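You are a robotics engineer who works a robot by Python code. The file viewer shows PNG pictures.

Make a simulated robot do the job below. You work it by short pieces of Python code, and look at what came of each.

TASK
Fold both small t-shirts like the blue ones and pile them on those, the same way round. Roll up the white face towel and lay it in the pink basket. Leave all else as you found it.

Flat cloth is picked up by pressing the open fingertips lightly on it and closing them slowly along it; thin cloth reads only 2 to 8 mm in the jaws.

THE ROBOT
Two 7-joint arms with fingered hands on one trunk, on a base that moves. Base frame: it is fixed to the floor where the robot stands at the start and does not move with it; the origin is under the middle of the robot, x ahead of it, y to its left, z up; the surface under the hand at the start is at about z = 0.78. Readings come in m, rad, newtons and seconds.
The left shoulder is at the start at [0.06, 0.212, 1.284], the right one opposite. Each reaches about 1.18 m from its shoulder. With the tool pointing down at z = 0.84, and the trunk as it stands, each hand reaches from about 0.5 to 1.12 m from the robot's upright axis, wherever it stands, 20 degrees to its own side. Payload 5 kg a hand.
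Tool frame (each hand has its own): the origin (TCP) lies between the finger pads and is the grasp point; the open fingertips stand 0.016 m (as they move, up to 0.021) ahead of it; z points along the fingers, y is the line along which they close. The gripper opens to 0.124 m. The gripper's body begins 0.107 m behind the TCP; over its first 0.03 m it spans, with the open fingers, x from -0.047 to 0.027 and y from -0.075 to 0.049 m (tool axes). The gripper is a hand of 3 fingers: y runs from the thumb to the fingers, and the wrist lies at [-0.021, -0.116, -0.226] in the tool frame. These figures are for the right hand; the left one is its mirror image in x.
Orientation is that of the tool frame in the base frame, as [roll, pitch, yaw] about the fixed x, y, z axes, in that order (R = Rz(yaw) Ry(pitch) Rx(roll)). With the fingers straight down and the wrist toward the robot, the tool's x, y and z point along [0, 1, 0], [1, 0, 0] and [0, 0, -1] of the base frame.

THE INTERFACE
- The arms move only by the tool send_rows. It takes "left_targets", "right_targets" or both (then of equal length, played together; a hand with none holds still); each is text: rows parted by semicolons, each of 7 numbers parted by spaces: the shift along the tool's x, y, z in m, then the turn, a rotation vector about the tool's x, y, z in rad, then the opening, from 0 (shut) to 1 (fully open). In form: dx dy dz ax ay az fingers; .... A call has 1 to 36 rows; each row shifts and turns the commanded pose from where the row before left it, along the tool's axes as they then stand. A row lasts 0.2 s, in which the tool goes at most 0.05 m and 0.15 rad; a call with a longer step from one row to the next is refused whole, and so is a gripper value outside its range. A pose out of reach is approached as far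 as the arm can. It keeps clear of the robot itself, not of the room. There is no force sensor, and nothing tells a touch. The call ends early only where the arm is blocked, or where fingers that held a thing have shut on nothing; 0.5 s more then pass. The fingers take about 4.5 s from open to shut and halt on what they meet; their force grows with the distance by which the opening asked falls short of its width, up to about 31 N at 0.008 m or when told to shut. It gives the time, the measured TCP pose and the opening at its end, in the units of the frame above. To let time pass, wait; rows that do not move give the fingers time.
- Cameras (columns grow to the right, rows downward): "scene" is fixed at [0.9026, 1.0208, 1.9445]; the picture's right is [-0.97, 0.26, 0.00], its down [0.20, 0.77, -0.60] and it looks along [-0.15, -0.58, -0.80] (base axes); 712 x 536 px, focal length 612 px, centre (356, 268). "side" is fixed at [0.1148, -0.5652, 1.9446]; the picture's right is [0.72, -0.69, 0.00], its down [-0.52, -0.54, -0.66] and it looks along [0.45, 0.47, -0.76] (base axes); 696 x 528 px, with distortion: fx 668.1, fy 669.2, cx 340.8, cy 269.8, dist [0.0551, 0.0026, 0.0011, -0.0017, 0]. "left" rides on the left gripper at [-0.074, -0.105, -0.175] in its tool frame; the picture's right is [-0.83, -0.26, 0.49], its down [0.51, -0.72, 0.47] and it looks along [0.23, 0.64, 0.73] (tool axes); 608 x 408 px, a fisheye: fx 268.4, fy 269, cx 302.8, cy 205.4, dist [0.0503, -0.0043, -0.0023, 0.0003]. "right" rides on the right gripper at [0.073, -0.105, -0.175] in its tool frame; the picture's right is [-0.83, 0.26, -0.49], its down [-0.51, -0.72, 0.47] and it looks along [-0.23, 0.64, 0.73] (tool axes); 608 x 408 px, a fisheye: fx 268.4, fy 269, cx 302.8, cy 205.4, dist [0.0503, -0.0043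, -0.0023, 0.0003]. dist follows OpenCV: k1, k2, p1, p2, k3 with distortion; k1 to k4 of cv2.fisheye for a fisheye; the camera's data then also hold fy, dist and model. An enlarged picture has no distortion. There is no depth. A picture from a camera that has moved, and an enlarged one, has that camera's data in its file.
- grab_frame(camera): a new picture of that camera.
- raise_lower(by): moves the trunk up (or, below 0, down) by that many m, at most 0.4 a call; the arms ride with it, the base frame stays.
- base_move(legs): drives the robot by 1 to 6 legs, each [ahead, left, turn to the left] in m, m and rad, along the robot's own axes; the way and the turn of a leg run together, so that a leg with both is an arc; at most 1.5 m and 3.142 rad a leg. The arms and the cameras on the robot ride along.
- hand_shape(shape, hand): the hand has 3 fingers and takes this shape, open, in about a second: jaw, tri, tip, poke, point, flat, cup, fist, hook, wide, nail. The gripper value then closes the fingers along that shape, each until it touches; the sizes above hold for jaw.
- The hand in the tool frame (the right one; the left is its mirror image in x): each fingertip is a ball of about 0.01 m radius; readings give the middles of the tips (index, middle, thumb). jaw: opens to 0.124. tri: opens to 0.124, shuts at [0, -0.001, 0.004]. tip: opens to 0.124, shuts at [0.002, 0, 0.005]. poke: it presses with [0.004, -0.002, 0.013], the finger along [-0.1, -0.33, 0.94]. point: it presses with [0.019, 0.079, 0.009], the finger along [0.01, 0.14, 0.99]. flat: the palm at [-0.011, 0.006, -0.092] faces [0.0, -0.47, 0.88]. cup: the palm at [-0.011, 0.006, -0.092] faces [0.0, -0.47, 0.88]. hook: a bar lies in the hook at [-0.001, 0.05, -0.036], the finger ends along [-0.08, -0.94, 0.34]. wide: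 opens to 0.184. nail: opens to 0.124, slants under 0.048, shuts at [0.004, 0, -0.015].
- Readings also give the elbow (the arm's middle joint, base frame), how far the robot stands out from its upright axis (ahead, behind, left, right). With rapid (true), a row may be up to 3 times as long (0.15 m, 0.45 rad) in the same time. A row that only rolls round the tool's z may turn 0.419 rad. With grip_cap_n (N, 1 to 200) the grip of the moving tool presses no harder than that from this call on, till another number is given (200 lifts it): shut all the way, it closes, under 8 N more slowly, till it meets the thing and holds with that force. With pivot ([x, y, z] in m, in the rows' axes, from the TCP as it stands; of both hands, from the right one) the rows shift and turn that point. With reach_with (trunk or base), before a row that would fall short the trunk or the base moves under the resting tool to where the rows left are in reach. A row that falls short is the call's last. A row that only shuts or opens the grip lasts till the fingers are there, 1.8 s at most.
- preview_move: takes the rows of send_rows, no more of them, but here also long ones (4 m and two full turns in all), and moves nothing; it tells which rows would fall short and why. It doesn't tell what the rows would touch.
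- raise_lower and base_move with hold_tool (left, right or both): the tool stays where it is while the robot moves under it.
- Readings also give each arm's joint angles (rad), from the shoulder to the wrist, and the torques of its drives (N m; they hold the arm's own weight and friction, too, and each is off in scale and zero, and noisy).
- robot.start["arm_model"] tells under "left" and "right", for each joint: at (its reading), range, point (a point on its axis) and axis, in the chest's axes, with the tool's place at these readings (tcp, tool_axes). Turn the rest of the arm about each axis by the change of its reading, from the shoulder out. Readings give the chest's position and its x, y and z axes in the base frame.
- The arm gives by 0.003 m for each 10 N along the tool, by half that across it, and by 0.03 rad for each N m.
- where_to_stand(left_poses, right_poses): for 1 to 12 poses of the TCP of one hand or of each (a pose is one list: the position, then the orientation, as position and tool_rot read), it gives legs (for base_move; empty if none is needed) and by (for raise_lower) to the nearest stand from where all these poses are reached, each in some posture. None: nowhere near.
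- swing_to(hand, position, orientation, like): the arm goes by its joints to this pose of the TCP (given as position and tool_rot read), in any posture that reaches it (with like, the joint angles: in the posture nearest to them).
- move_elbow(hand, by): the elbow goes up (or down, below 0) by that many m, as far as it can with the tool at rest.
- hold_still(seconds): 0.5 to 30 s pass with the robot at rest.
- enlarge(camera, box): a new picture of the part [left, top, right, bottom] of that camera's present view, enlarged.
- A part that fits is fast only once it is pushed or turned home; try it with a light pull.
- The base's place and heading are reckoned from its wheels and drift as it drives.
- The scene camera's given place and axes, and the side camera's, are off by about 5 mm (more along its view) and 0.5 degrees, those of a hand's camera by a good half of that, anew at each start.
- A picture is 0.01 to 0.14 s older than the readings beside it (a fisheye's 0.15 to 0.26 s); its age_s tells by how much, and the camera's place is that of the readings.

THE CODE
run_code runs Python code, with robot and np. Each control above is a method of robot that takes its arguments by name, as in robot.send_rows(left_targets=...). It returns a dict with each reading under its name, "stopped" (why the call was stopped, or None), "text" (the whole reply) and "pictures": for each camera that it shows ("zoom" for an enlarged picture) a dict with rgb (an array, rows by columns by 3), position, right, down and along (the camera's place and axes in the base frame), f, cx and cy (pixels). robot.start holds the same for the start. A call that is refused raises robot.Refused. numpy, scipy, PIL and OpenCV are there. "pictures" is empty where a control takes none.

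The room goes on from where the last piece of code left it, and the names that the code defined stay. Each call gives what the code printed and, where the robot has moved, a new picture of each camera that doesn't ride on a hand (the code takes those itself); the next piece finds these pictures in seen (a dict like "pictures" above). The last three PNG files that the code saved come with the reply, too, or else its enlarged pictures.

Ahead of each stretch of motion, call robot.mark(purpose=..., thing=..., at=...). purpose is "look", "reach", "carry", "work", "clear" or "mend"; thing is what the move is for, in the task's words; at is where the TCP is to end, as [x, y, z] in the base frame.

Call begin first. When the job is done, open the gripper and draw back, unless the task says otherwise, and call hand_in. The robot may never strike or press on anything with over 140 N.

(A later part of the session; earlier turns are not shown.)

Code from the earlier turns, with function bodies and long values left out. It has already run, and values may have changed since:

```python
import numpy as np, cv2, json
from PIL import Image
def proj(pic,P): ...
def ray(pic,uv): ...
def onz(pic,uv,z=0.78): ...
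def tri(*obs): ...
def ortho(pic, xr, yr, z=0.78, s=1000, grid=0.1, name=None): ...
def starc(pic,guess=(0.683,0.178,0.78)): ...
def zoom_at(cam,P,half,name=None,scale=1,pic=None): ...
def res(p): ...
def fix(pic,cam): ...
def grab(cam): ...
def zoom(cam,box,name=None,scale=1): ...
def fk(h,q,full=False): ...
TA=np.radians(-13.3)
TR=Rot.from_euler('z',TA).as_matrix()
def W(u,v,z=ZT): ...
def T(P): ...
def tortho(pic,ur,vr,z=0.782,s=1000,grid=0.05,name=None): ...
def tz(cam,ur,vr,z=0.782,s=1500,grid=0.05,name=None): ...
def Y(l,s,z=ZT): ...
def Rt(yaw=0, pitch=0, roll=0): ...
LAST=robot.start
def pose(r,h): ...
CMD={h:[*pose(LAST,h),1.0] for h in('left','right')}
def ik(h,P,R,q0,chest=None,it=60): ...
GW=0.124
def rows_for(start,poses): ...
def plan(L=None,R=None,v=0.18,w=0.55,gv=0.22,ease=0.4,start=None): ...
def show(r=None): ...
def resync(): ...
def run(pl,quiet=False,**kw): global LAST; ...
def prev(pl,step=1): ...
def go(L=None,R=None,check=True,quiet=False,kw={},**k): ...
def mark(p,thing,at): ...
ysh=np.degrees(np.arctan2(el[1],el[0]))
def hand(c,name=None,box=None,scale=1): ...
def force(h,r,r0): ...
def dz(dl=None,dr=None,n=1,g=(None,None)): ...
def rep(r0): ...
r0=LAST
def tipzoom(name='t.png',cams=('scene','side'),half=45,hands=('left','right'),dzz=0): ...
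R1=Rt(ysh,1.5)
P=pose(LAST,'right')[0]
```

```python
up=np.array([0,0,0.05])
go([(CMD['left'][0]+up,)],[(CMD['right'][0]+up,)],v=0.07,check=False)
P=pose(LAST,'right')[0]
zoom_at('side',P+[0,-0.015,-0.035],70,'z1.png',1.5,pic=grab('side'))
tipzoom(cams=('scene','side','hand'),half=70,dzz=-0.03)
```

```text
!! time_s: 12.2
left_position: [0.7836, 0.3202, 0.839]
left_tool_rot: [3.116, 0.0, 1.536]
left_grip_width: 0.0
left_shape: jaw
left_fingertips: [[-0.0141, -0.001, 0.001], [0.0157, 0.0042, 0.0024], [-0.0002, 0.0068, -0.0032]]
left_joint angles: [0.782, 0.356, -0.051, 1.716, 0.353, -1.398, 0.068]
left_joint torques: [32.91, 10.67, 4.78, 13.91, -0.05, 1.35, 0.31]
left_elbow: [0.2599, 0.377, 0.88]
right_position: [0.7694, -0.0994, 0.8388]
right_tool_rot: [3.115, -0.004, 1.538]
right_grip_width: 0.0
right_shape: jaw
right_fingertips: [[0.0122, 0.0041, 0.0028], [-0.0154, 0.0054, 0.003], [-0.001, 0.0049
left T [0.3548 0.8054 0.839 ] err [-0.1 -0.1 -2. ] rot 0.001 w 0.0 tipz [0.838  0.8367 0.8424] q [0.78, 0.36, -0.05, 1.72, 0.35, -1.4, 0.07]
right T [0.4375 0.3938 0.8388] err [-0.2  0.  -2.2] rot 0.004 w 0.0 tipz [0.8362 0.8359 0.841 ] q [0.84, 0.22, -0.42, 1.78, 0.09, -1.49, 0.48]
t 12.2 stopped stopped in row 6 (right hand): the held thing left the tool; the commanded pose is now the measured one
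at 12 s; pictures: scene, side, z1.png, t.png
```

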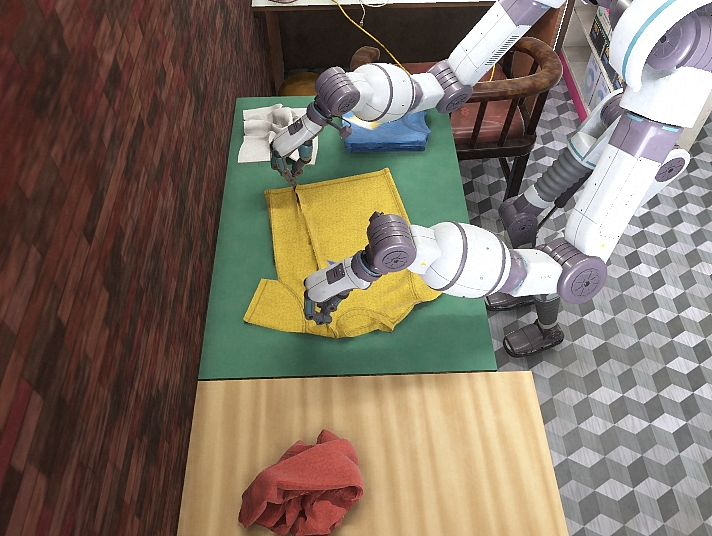

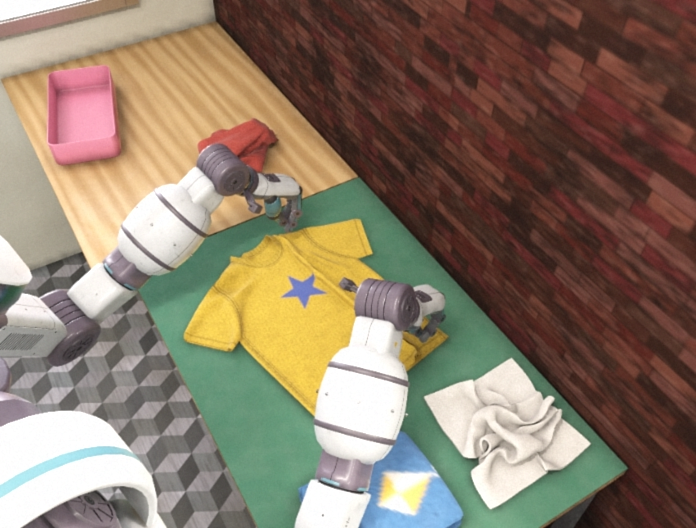

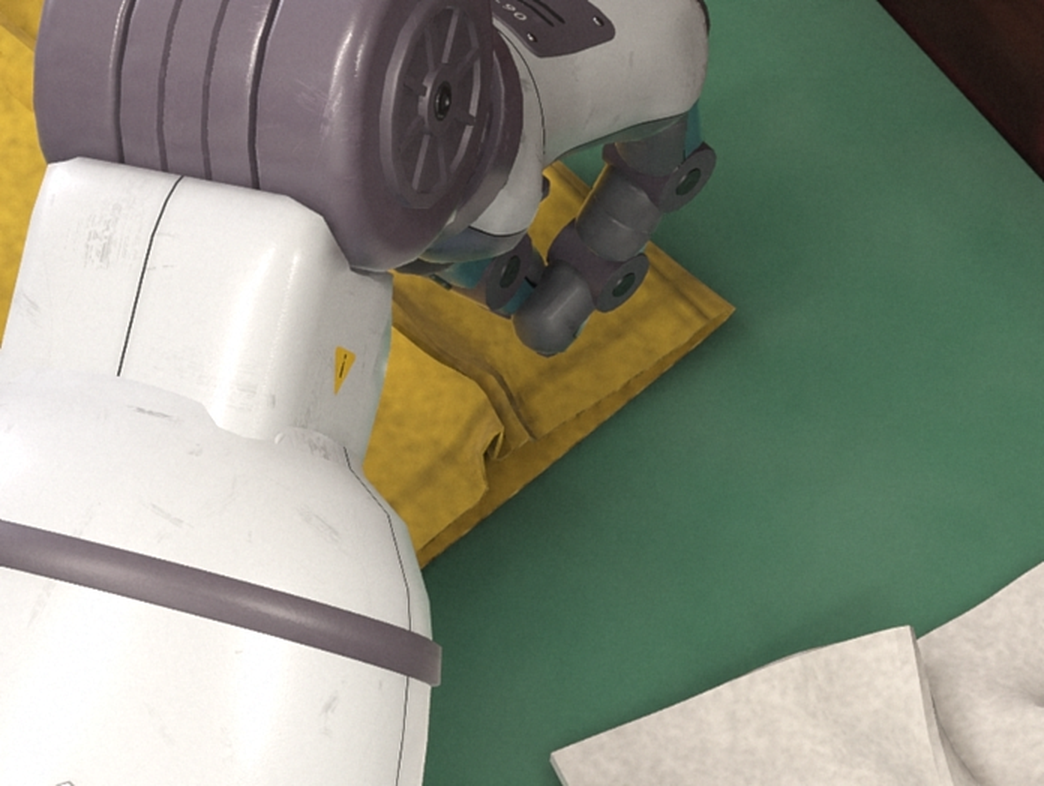

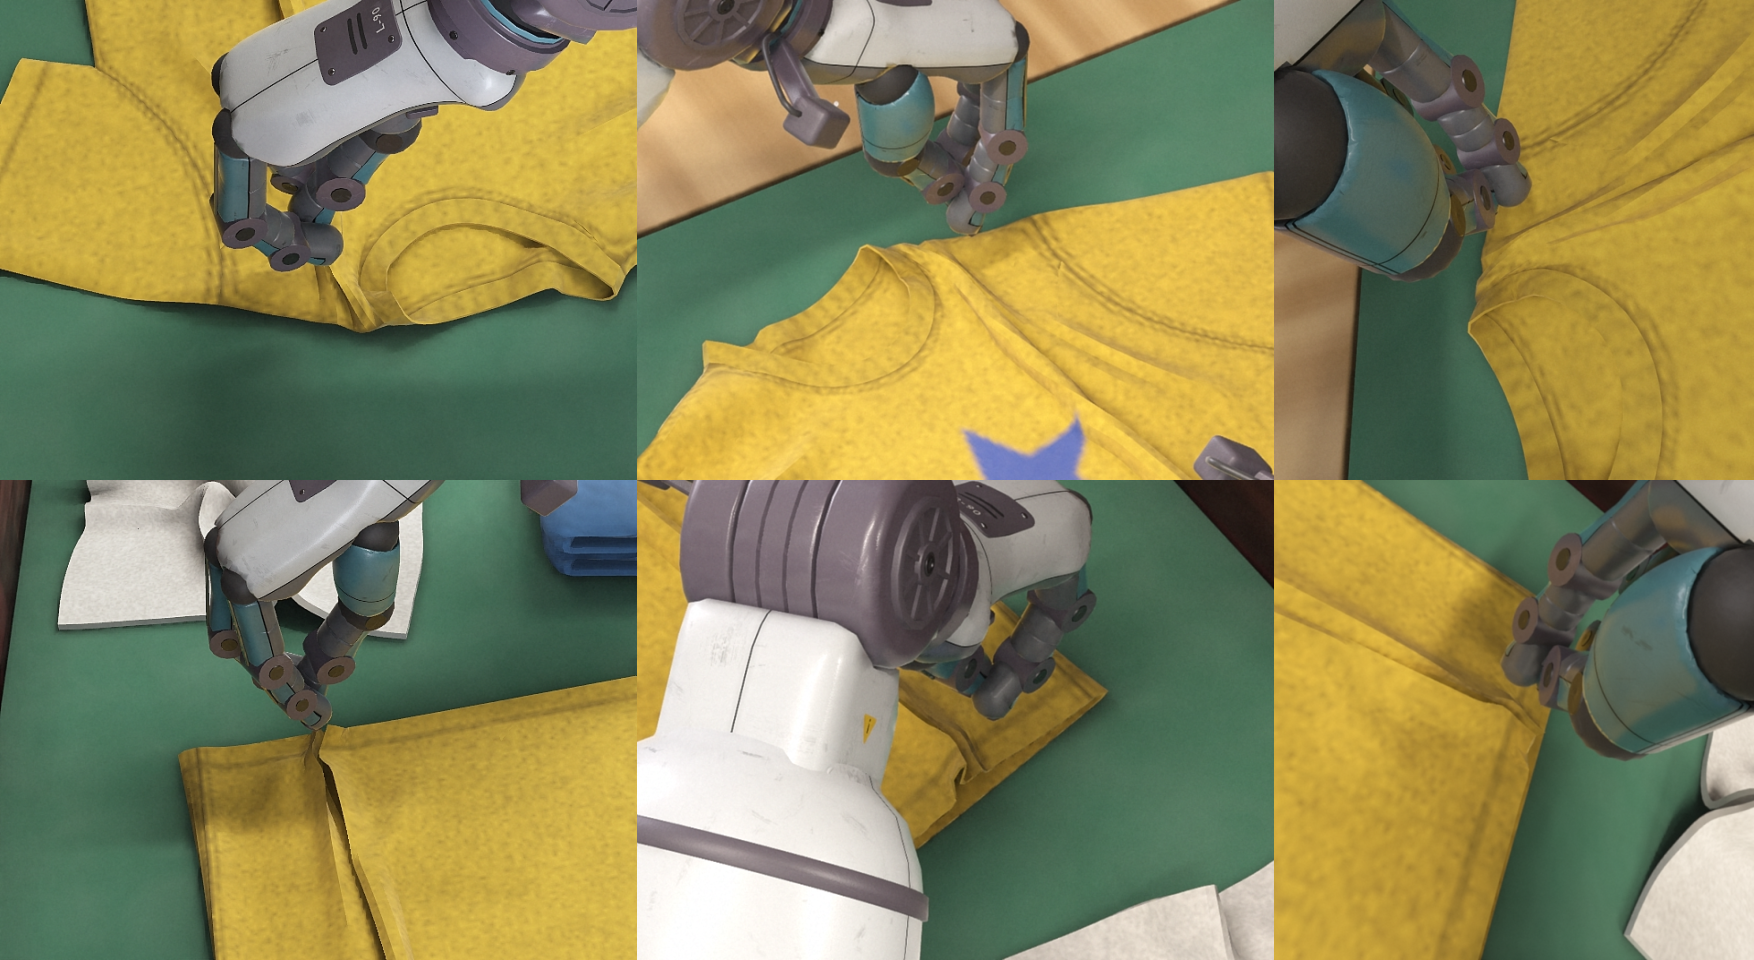

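```python
resync()
def RT(yaw=0,pitch=0,roll=0): return Rt(yaw+np.degrees(TA),pitch,roll)
def dirT(a): return TR@np.array([np.cos(np.radians(a)),np.sin(np.radians(a)),0])
mark('mend','yellow t-shirt',W(0.517,0.773,0.791))
r0=None
go([(W(0.517,0.773,0.825),RT(-17,1.5),0.45),(W(0.517,0.773,0.80),)],[(W(0.492,0.407,0.825),RT(9.7,1.5),0.45),(W(0.492,0.407,0.80),)],v=[0.15,0.06]);r0=LAST
dz(-0.009,-0.009,2);rep(r0)
tipzoom(cams=('scene','side','hand'))
```

```text
15 rows; every row is in reach
left T [0.5172 0.7726 0.7993] err [ 0.1 -0.4 -0.7] rot 0.003 w 0.0548 tipz [0.7947 0.7949 0.7936] q [1.15, 0.28, -0.21, 1.06, 0.68, -1.17, -0.52]
right T [0.4927 0.4071 0.7999] err [ 0.7 -0.1 -0.1] rot 0.004 w 0.0551 tipz [0.7962 0.7961 0.7958] q [0.92, 0.2, -0.45, 1.57, 0.08, -1.36, 0.51]
t 15.7 stopped None
left cmd 0.7910 z 0.7936 tips [0.789  0.7892 0.7887] w 0.0548 F [ 1.2 -0.1  2.3] [-2.41  0.31 -1.25 -1.32 -0.22 -0.53 -0.14]
right cmd 0.7910 z 0.7934 tips [0.7897 0.7896 0.7893] w 0.0554 F [ 0.  -0.1  3.2] [-2.48  0.05 -0.45 -1.68  0.34 -0.49 -0.12]
at 16 s; pictures: scene, side, t.png
```

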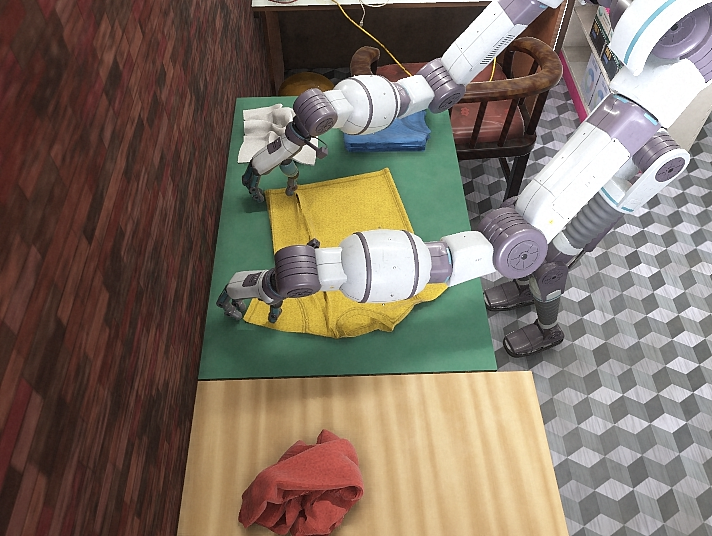

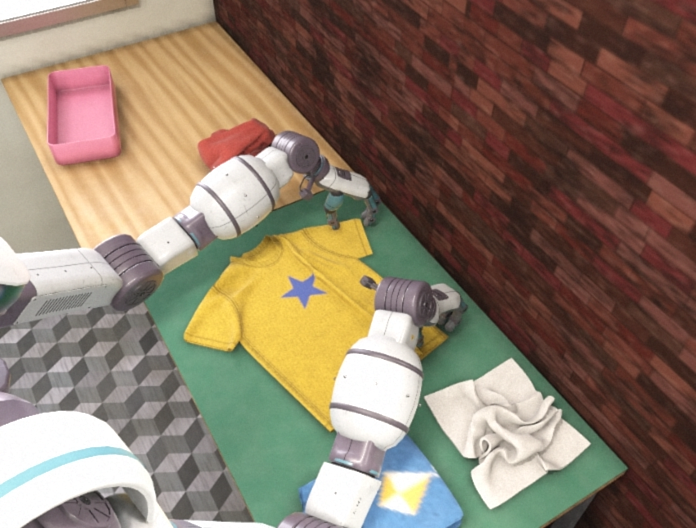

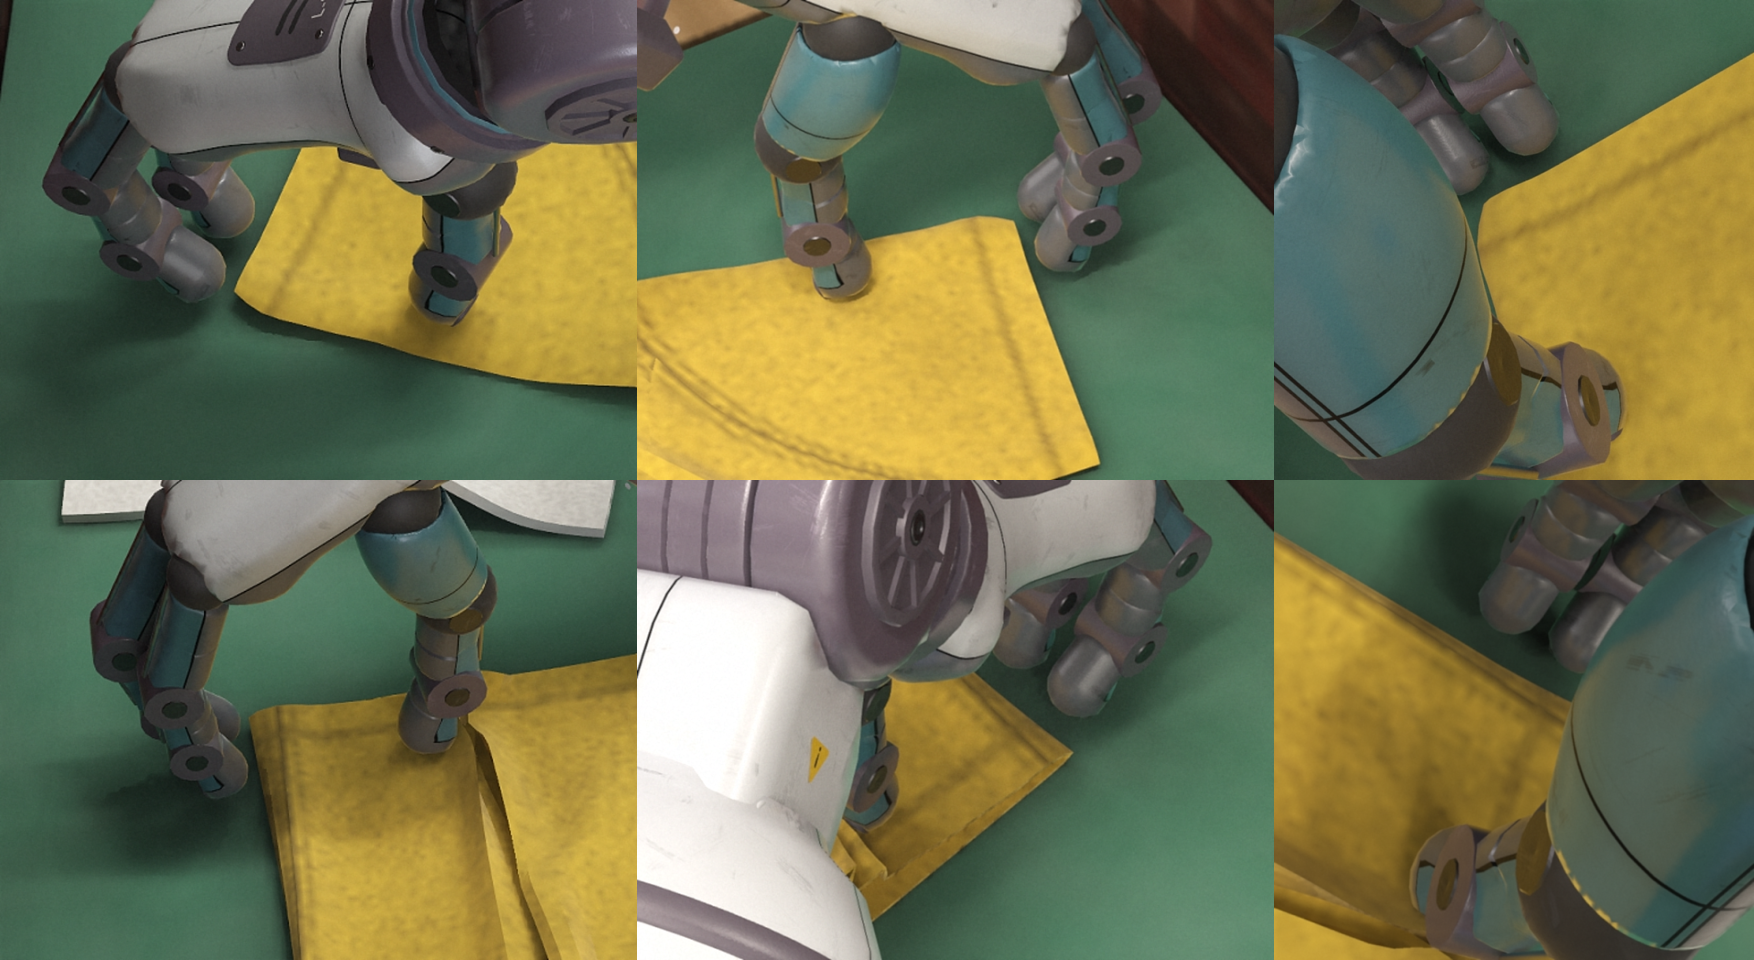

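```python
mark('work','yellow t-shirt',W(0.491,0.781,0.791))
dL=dirT(-17);dR=dirT(9.7)
g1=0.17;sh=(0.45-g1)*GW/2
go([(CMD['left'][0]-dL*sh,RT(-17,0),g1)],[(CMD['right'][0]-dR*sh,RT(9.7,0),g1)],gv=0.16,ease=0.01,check=False,kw=dict(grip_cap_n=12));rep(r0)
tipzoom(cams=('scene','side','hand'),half=35)
```

```text
left T [0.5007 0.7784 0.7912] err [0.3 0.2 0.2] rot 0.003 w 0.0189 tipz [0.788  0.7882 0.7897] q [1.12, 0.29, -0.21, 1.08, 0.67, -1.2, -0.52]
right T [0.4758 0.4042 0.7908] err [ 0.9 -0.1 -0.2] rot 0.003 w 0.0208 tipz [0.7877 0.7863 0.7899] q [0.89, 0.21, -0.45, 1.6, 0.08, -1.39, 0.51]
t 18.6 stopped None
left cmd 0.7910 z 0.7912 tips [0.788  0.7882 0.7897] w 0.0189 F [ 2.8 -0.4 -1.6] [ 0.18  0.81 -0.64  0.42  0.01 -0.48  0.07]
right cmd 0.7910 z 0.7908 tips [0.7877 0.7863 0.7899] w 0.0208 F [ 2.   0.7 -0.4] [-1.03  0.16  0.56  0.17  0.11 -0.12  0.04]
at 19 s; pictures: scene, side, t.png
```

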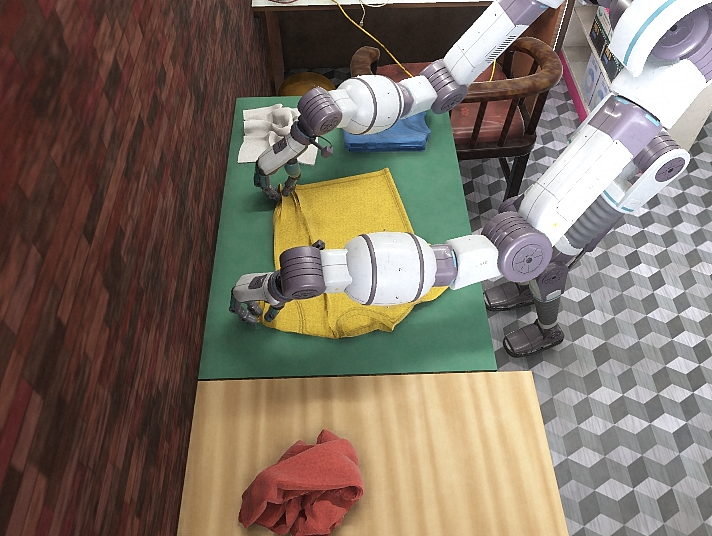

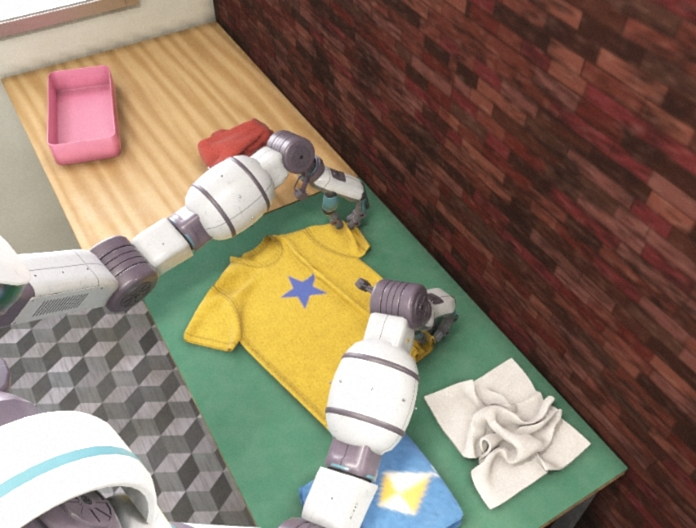

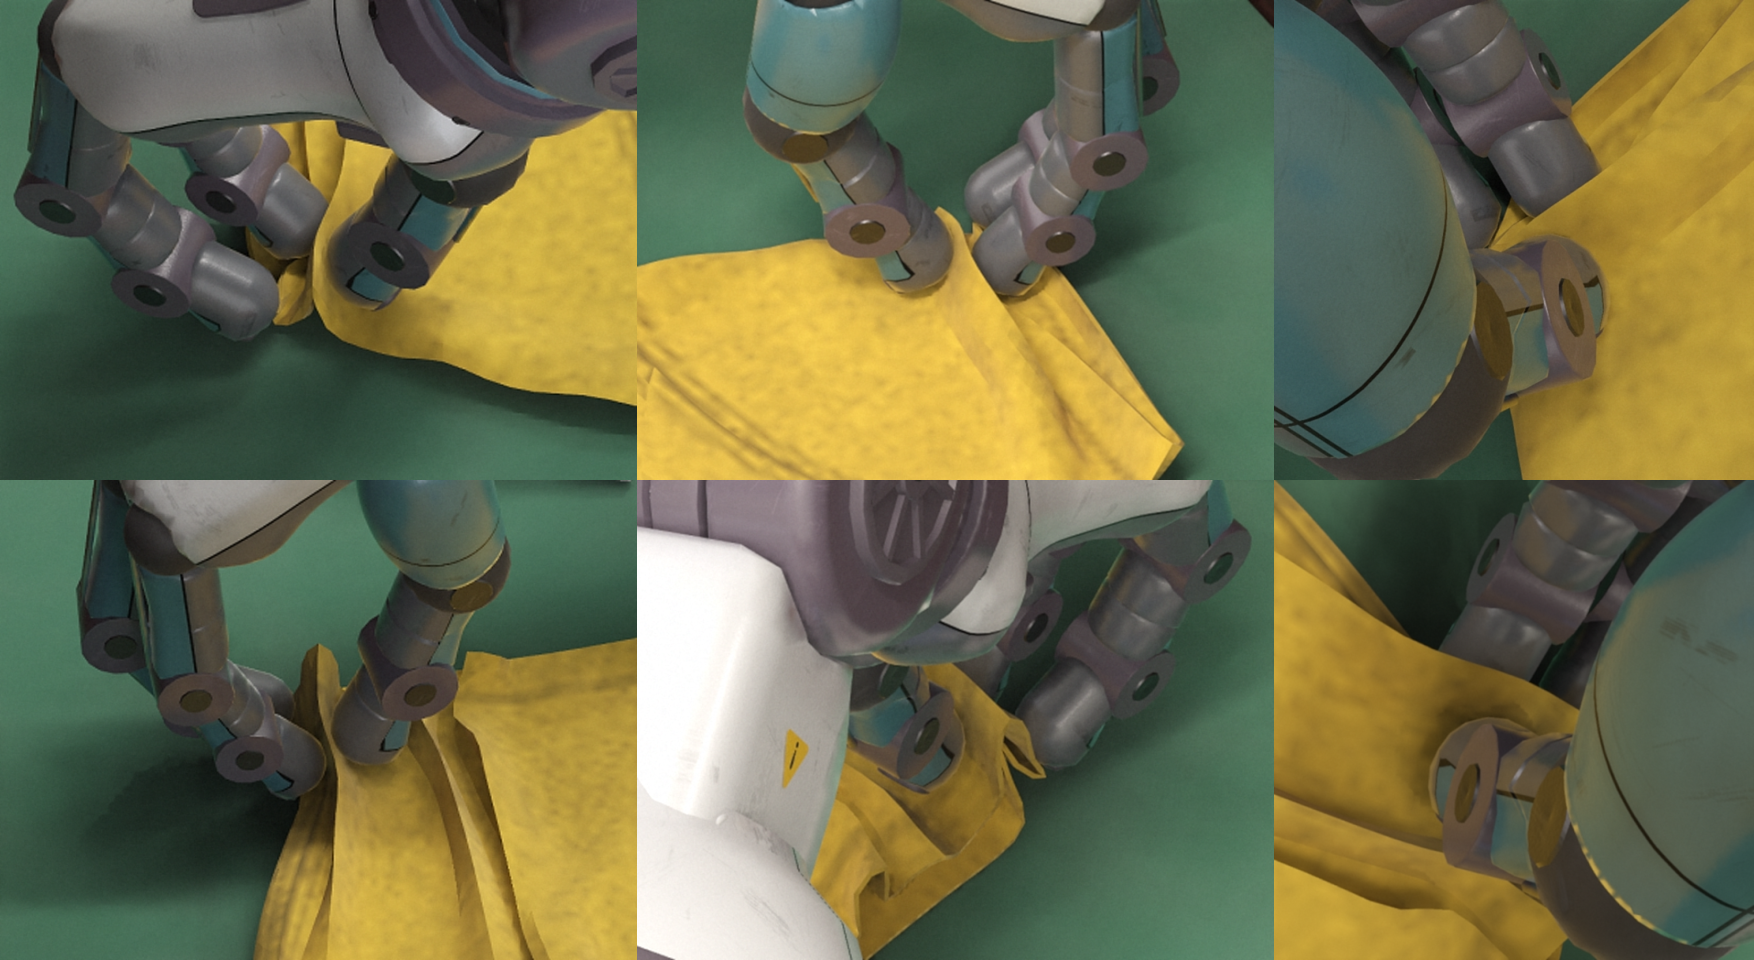

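```python
dz(-dL*0.004,-dR*0.004,2,g=(0.10,0.10))
run({h:[(CMD[h][0],CMD[h][1],0.0)] for h in CMD},grip_cap_n=12)
print(LAST['left_fingertips'],LAST['right_fingertips'])
tipzoom('t0.png',cams=('scene','side','hand'),half=35)
up=np.array([0,0,0.035])
go([(CMD['left'][0]+up,)],[(CMD['right'][0]+up,)],v=0.05,check=False)
print(LAST['left_fingertips'],LAST['right_fingertips'])
tipzoom(cams=('scene','side','hand'),half=50,dzz=-0.015)
```

```text
left T [0.4966 0.7788 0.7913] err [-0.1 -0.4  0.3] rot 0.003 w 0.0097 tipz [0.7882 0.7879 0.7905] q [1.12, 0.3, -0.21, 1.1, 0.67, -1.21, -0.51]
right T [0.4714 0.4034 0.7913] err [ 0.5 -0.1  0.3] rot 0.003 w 0.0086 tipz [0.7872 0.7872 0.7893] q [0.88, 0.21, -0.45, 1.61, 0.08, -1.39, 0.51]
t 20.6 stopped None
[[-0.0088, 0.0111, 0.0031], [0.0155, 0.0118, 0.0033], [-0.0004, -0.0077, 0.0008]] [[0.009, 0.01, 0.0041], [-0.0148, 0.0136, 0.0041], [0.001, -0.0093, 0.002]]
left T [0.4967 0.7793 0.8262] err [ 0.1 -0.   0.2] rot 0.003 w 0.0062 tipz [0.823  0.8222 0.8247] q [1.13, 0.31, -0.2, 1.15, 0.67, -1.26, -0.48]
right T [0.4717 0.4037 0.8263] err [0.8 0.2 0.3] rot 0.004 w 0.0076 tipz [0.8222 0.8229 0.8243] q [0.91, 0.21, -0.44, 1.65, 0.09, -1.46, 0.5]
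t 22.3 stopped None
[[-0.0076, 0.0105, 0.0032], [0.0166, 0.0101, 0.0039], [-0.0001, -0.0076, 0.0015]] [[0.009, 0.01, 0.0041], [-0.0157, 0.0123, 0.0034], [0.001, -0.0093, 0.002]]
at 22 s; pictures: scene, side, t0.png, t.png
```

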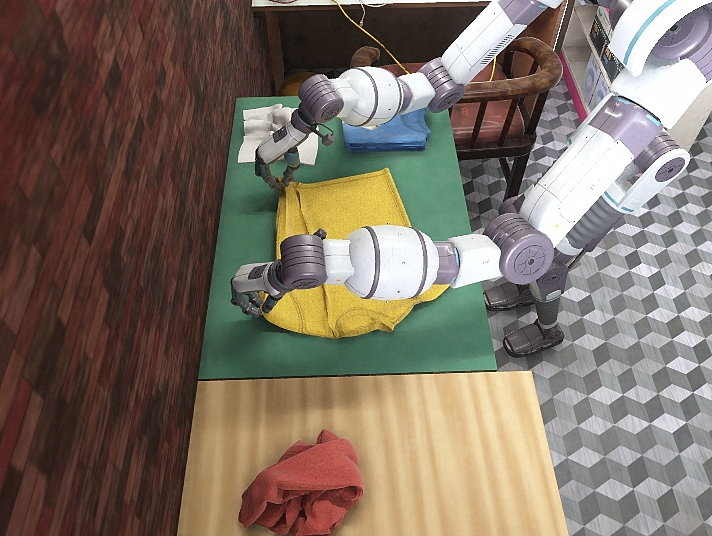

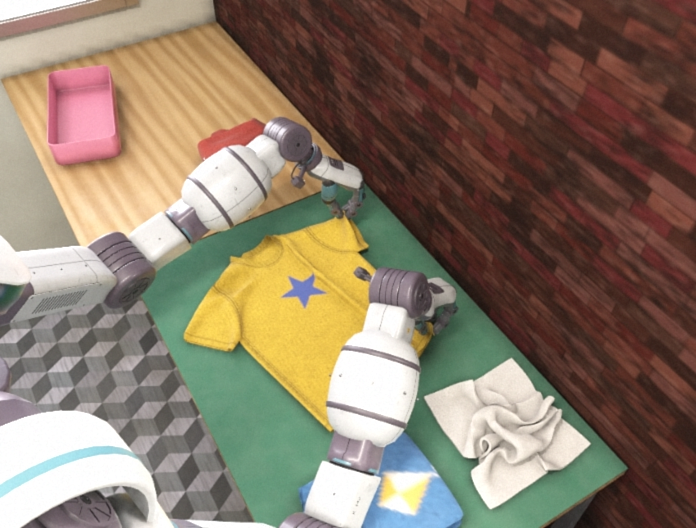

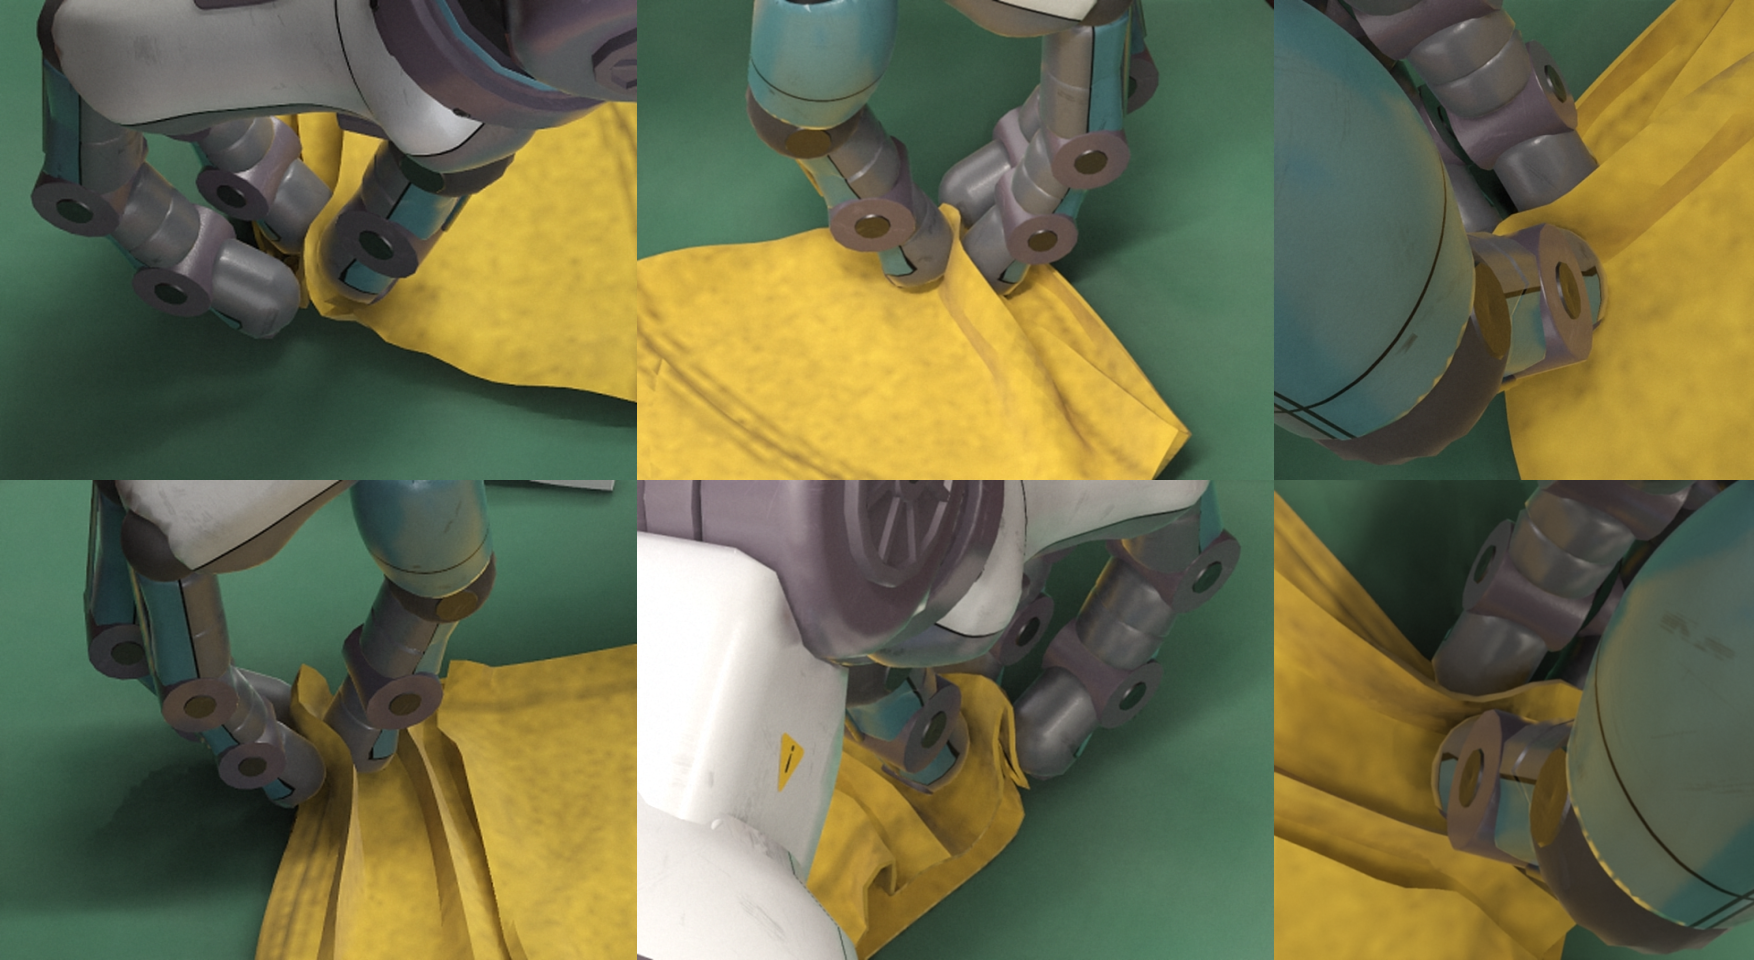

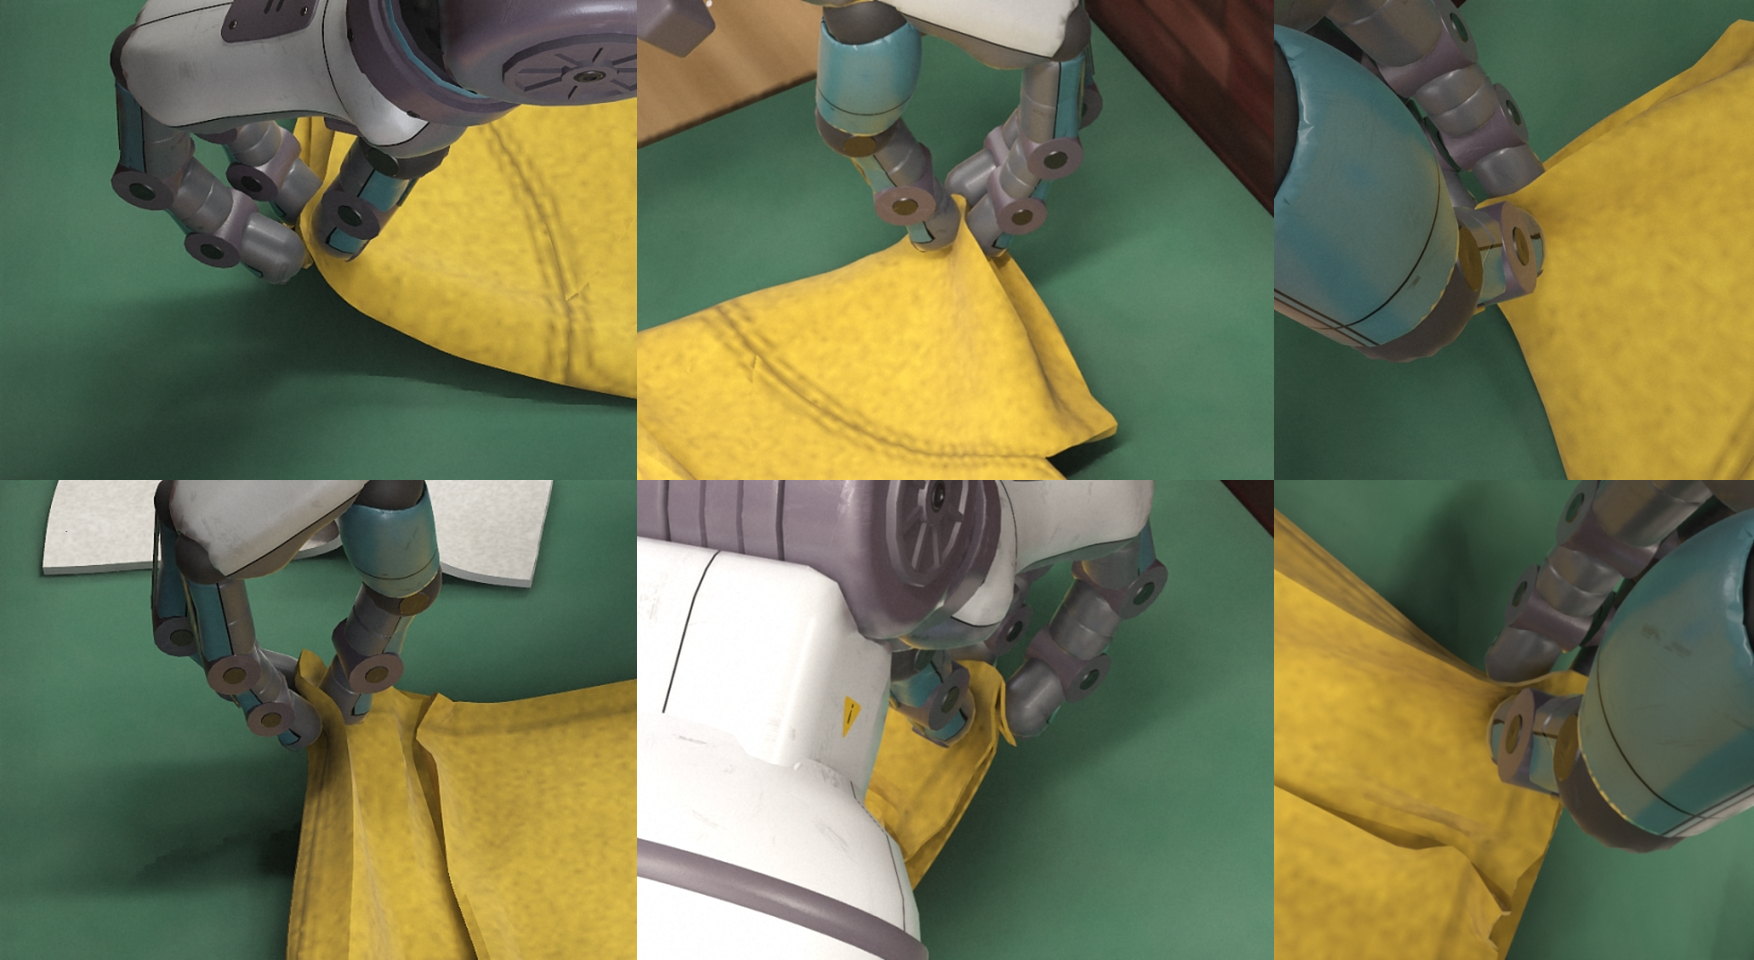

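```python
mark('work','yellow t-shirt',W(0.55,0.77,1.32))
L=[(W(0.50,0.772,0.98),RT(-18,15)),(W(0.52,0.77,1.18),RT(-18,38)),(W(0.55,0.768,1.32),RT(-18,55))]
R=[(W(0.485,0.408,0.94),RT(5,12)),(W(0.52,0.41,1.125),RT(0,33)),(W(0.55,0.41,1.26),RT(0,50))]
go(L,R,v=0.14)
zoom('scene',[130,20,480,400],'z1.png',1.3);zoom('side',[200,0,640,400],'z2.png',1.3);hand('right','r.png');
```

```text
20 rows; every row is in reach
left T [0.5512 0.7686 1.3195] err [ 1.3  0.3 -0.5] rot 0.004 w 0.0043 tipz [1.3255 1.3248 1.3128] q [1.34, 0.24, 0.1, 1.48, 0.98, -1.03, -0.52]
right T [0.5505 0.411  1.2597] err [ 0.7  0.8 -0.3] rot 0.004 w 0.0078 tipz [1.2651 1.267  1.2519] q [1.26, 0.24, -0.52, 1.9, -0.35, -1.35, 0.67]
t 27.0 stopped None
at 28 s; pictures: scene, side, z1.png, z2.png, r.png
```

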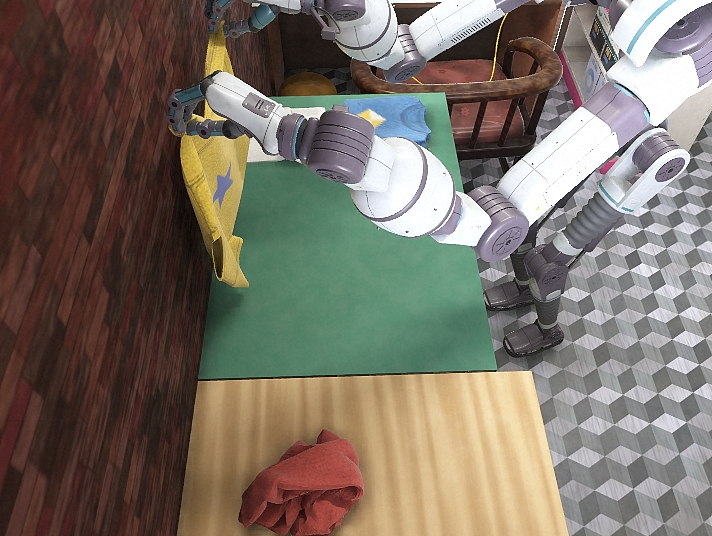

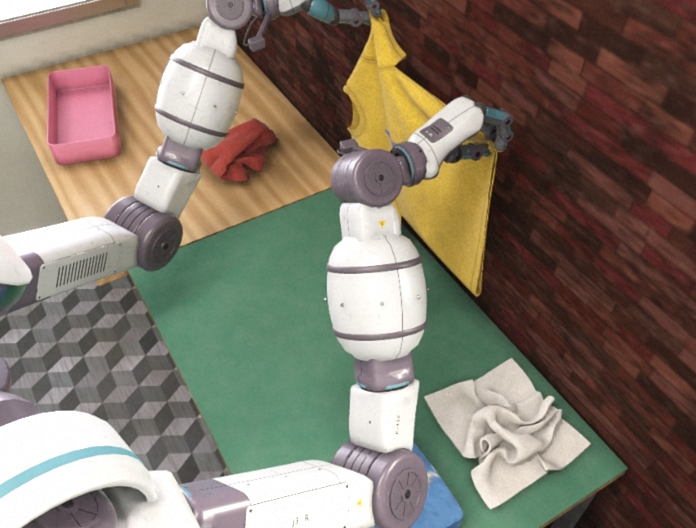

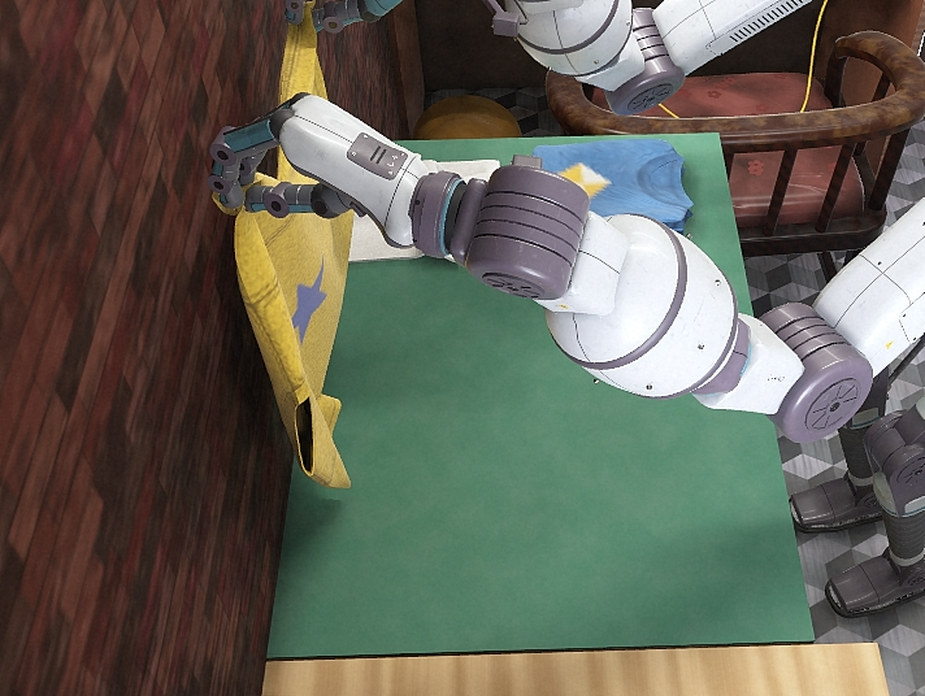

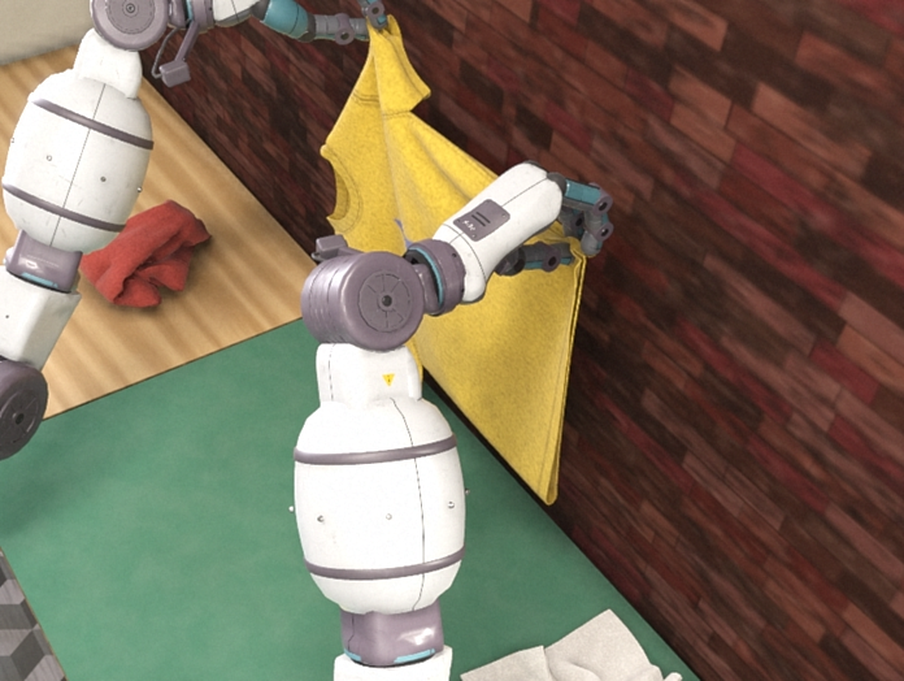

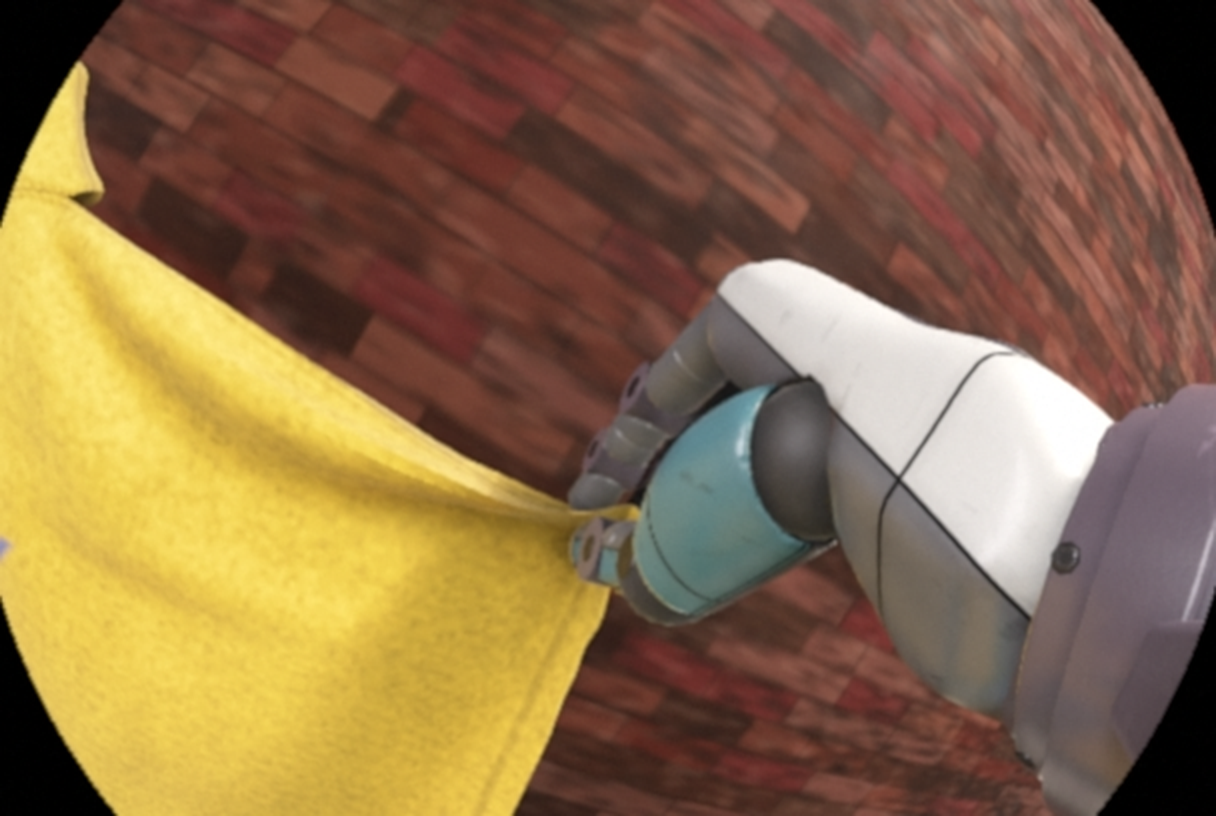

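```python
p=zoom('scene',[180,190,300,310],'z1.png',1.2)
q=hand('left','l.png')
sc=grab('scene')
for uv in [(248,286),(242,237),(216,281)]:
    print(uv,[T(onz(sc,uv,z)).round(3) for z in (0.78,0.82,0.86,0.9)])
sd=grab('side');print([T(onz(sd,(478,295),z)).round(3) for z in (0.88,0.9,0.92,0.94)])
```

```text
(248, 286) [array([0.541, 0.689, 0.78 ]), array([0.533, 0.718, 0.82 ]), array([0.525, 0.746, 0.86 ]), array([0.517, 0.775, 0.9  ])]
(242, 237) [array([0.567, 0.541, 0.78 ]), array([0.558, 0.574, 0.82 ]), array([0.549, 0.608, 0.86 ]), array([0.54 , 0.641, 0.9  ])]
(216, 281) [array([0.617, 0.672, 0.78 ]), array([0.606, 0.701, 0.82 ]), array([0.596, 0.73 , 0.86 ]), array([0.585, 0.759, 0.9  ])]
[array([0.583, 0.389, 0.88 ]), array([0.57 , 0.377, 0.9  ]), array([0.558, 0.366, 0.92 ]), array([0.545, 0.355, 0.94 ])]
at 29 s; pictures: z1.png, l.png
```

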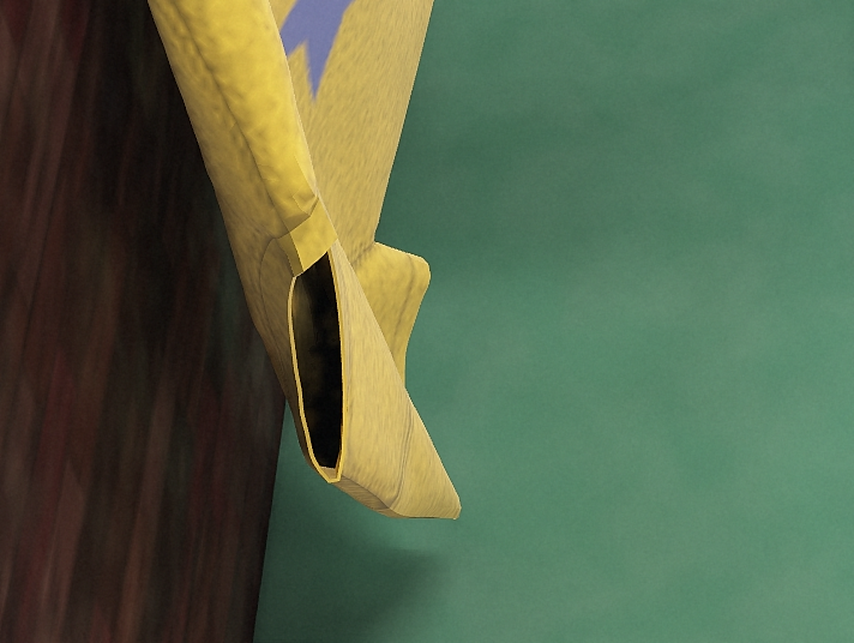

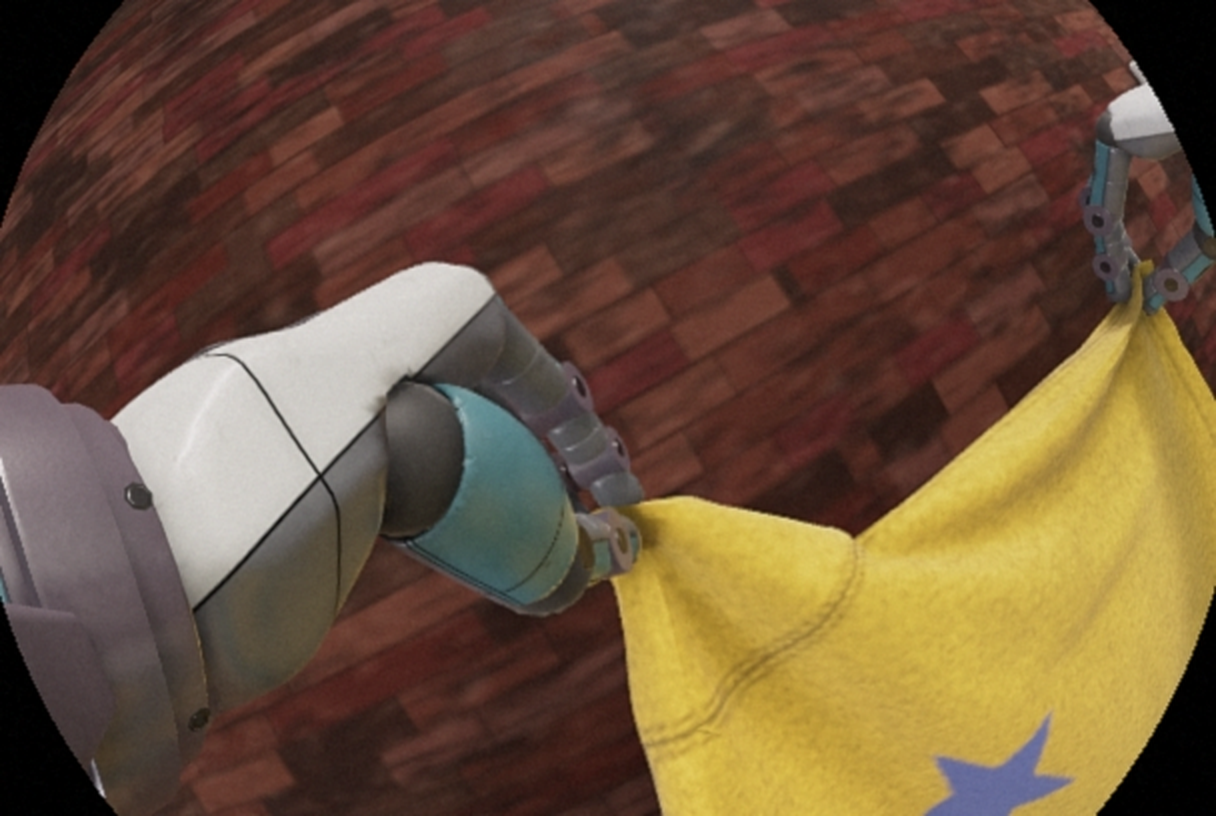

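```python
mark('work','yellow t-shirt',W(0.26,0.763,1.075))
L=[(W(0.525,0.767,1.287),RT(-18,52)),(W(0.45,0.766,1.255),RT(-18,48)),(W(0.36,0.764,1.175),RT(-18,40)),(W(0.26,0.763,1.075),RT(-18,30))]
R=[(W(0.525,0.41,1.227),RT(0,48)),(W(0.455,0.41,1.19),RT(0,44)),(W(0.375,0.41,1.105),RT(0,36)),(W(0.285,0.41,1.0),RT(0,26))]
go(L,R,v=0.12)
zoom('scene',[180,100,480,400],'z1.png',1.3);zoom('side',[200,100,600,450],'z2.png',1.3);
```

```text
19 rows; every row is in reach
left T [0.2605 0.7633 1.0751] err [0.5 0.2 0.1] rot 0.004 w 0.0046 tipz [1.0766 1.077  1.0706] q [0.69, 0.43, 0.28, 2.14, 1.01, -1.39, -0.31]
right T [0.2854 0.4109 0.9996] err [ 0.6  0.8 -0.4] rot 0.003 w 0.0078 tipz [1.0005 1.0019 0.994 ] q [0.76, 0.23, -0.69, 2.33, -0.46, -1.74, 0.74]
t 33.0 stopped None
at 33 s; pictures: scene, side, z1.png, z2.png
```

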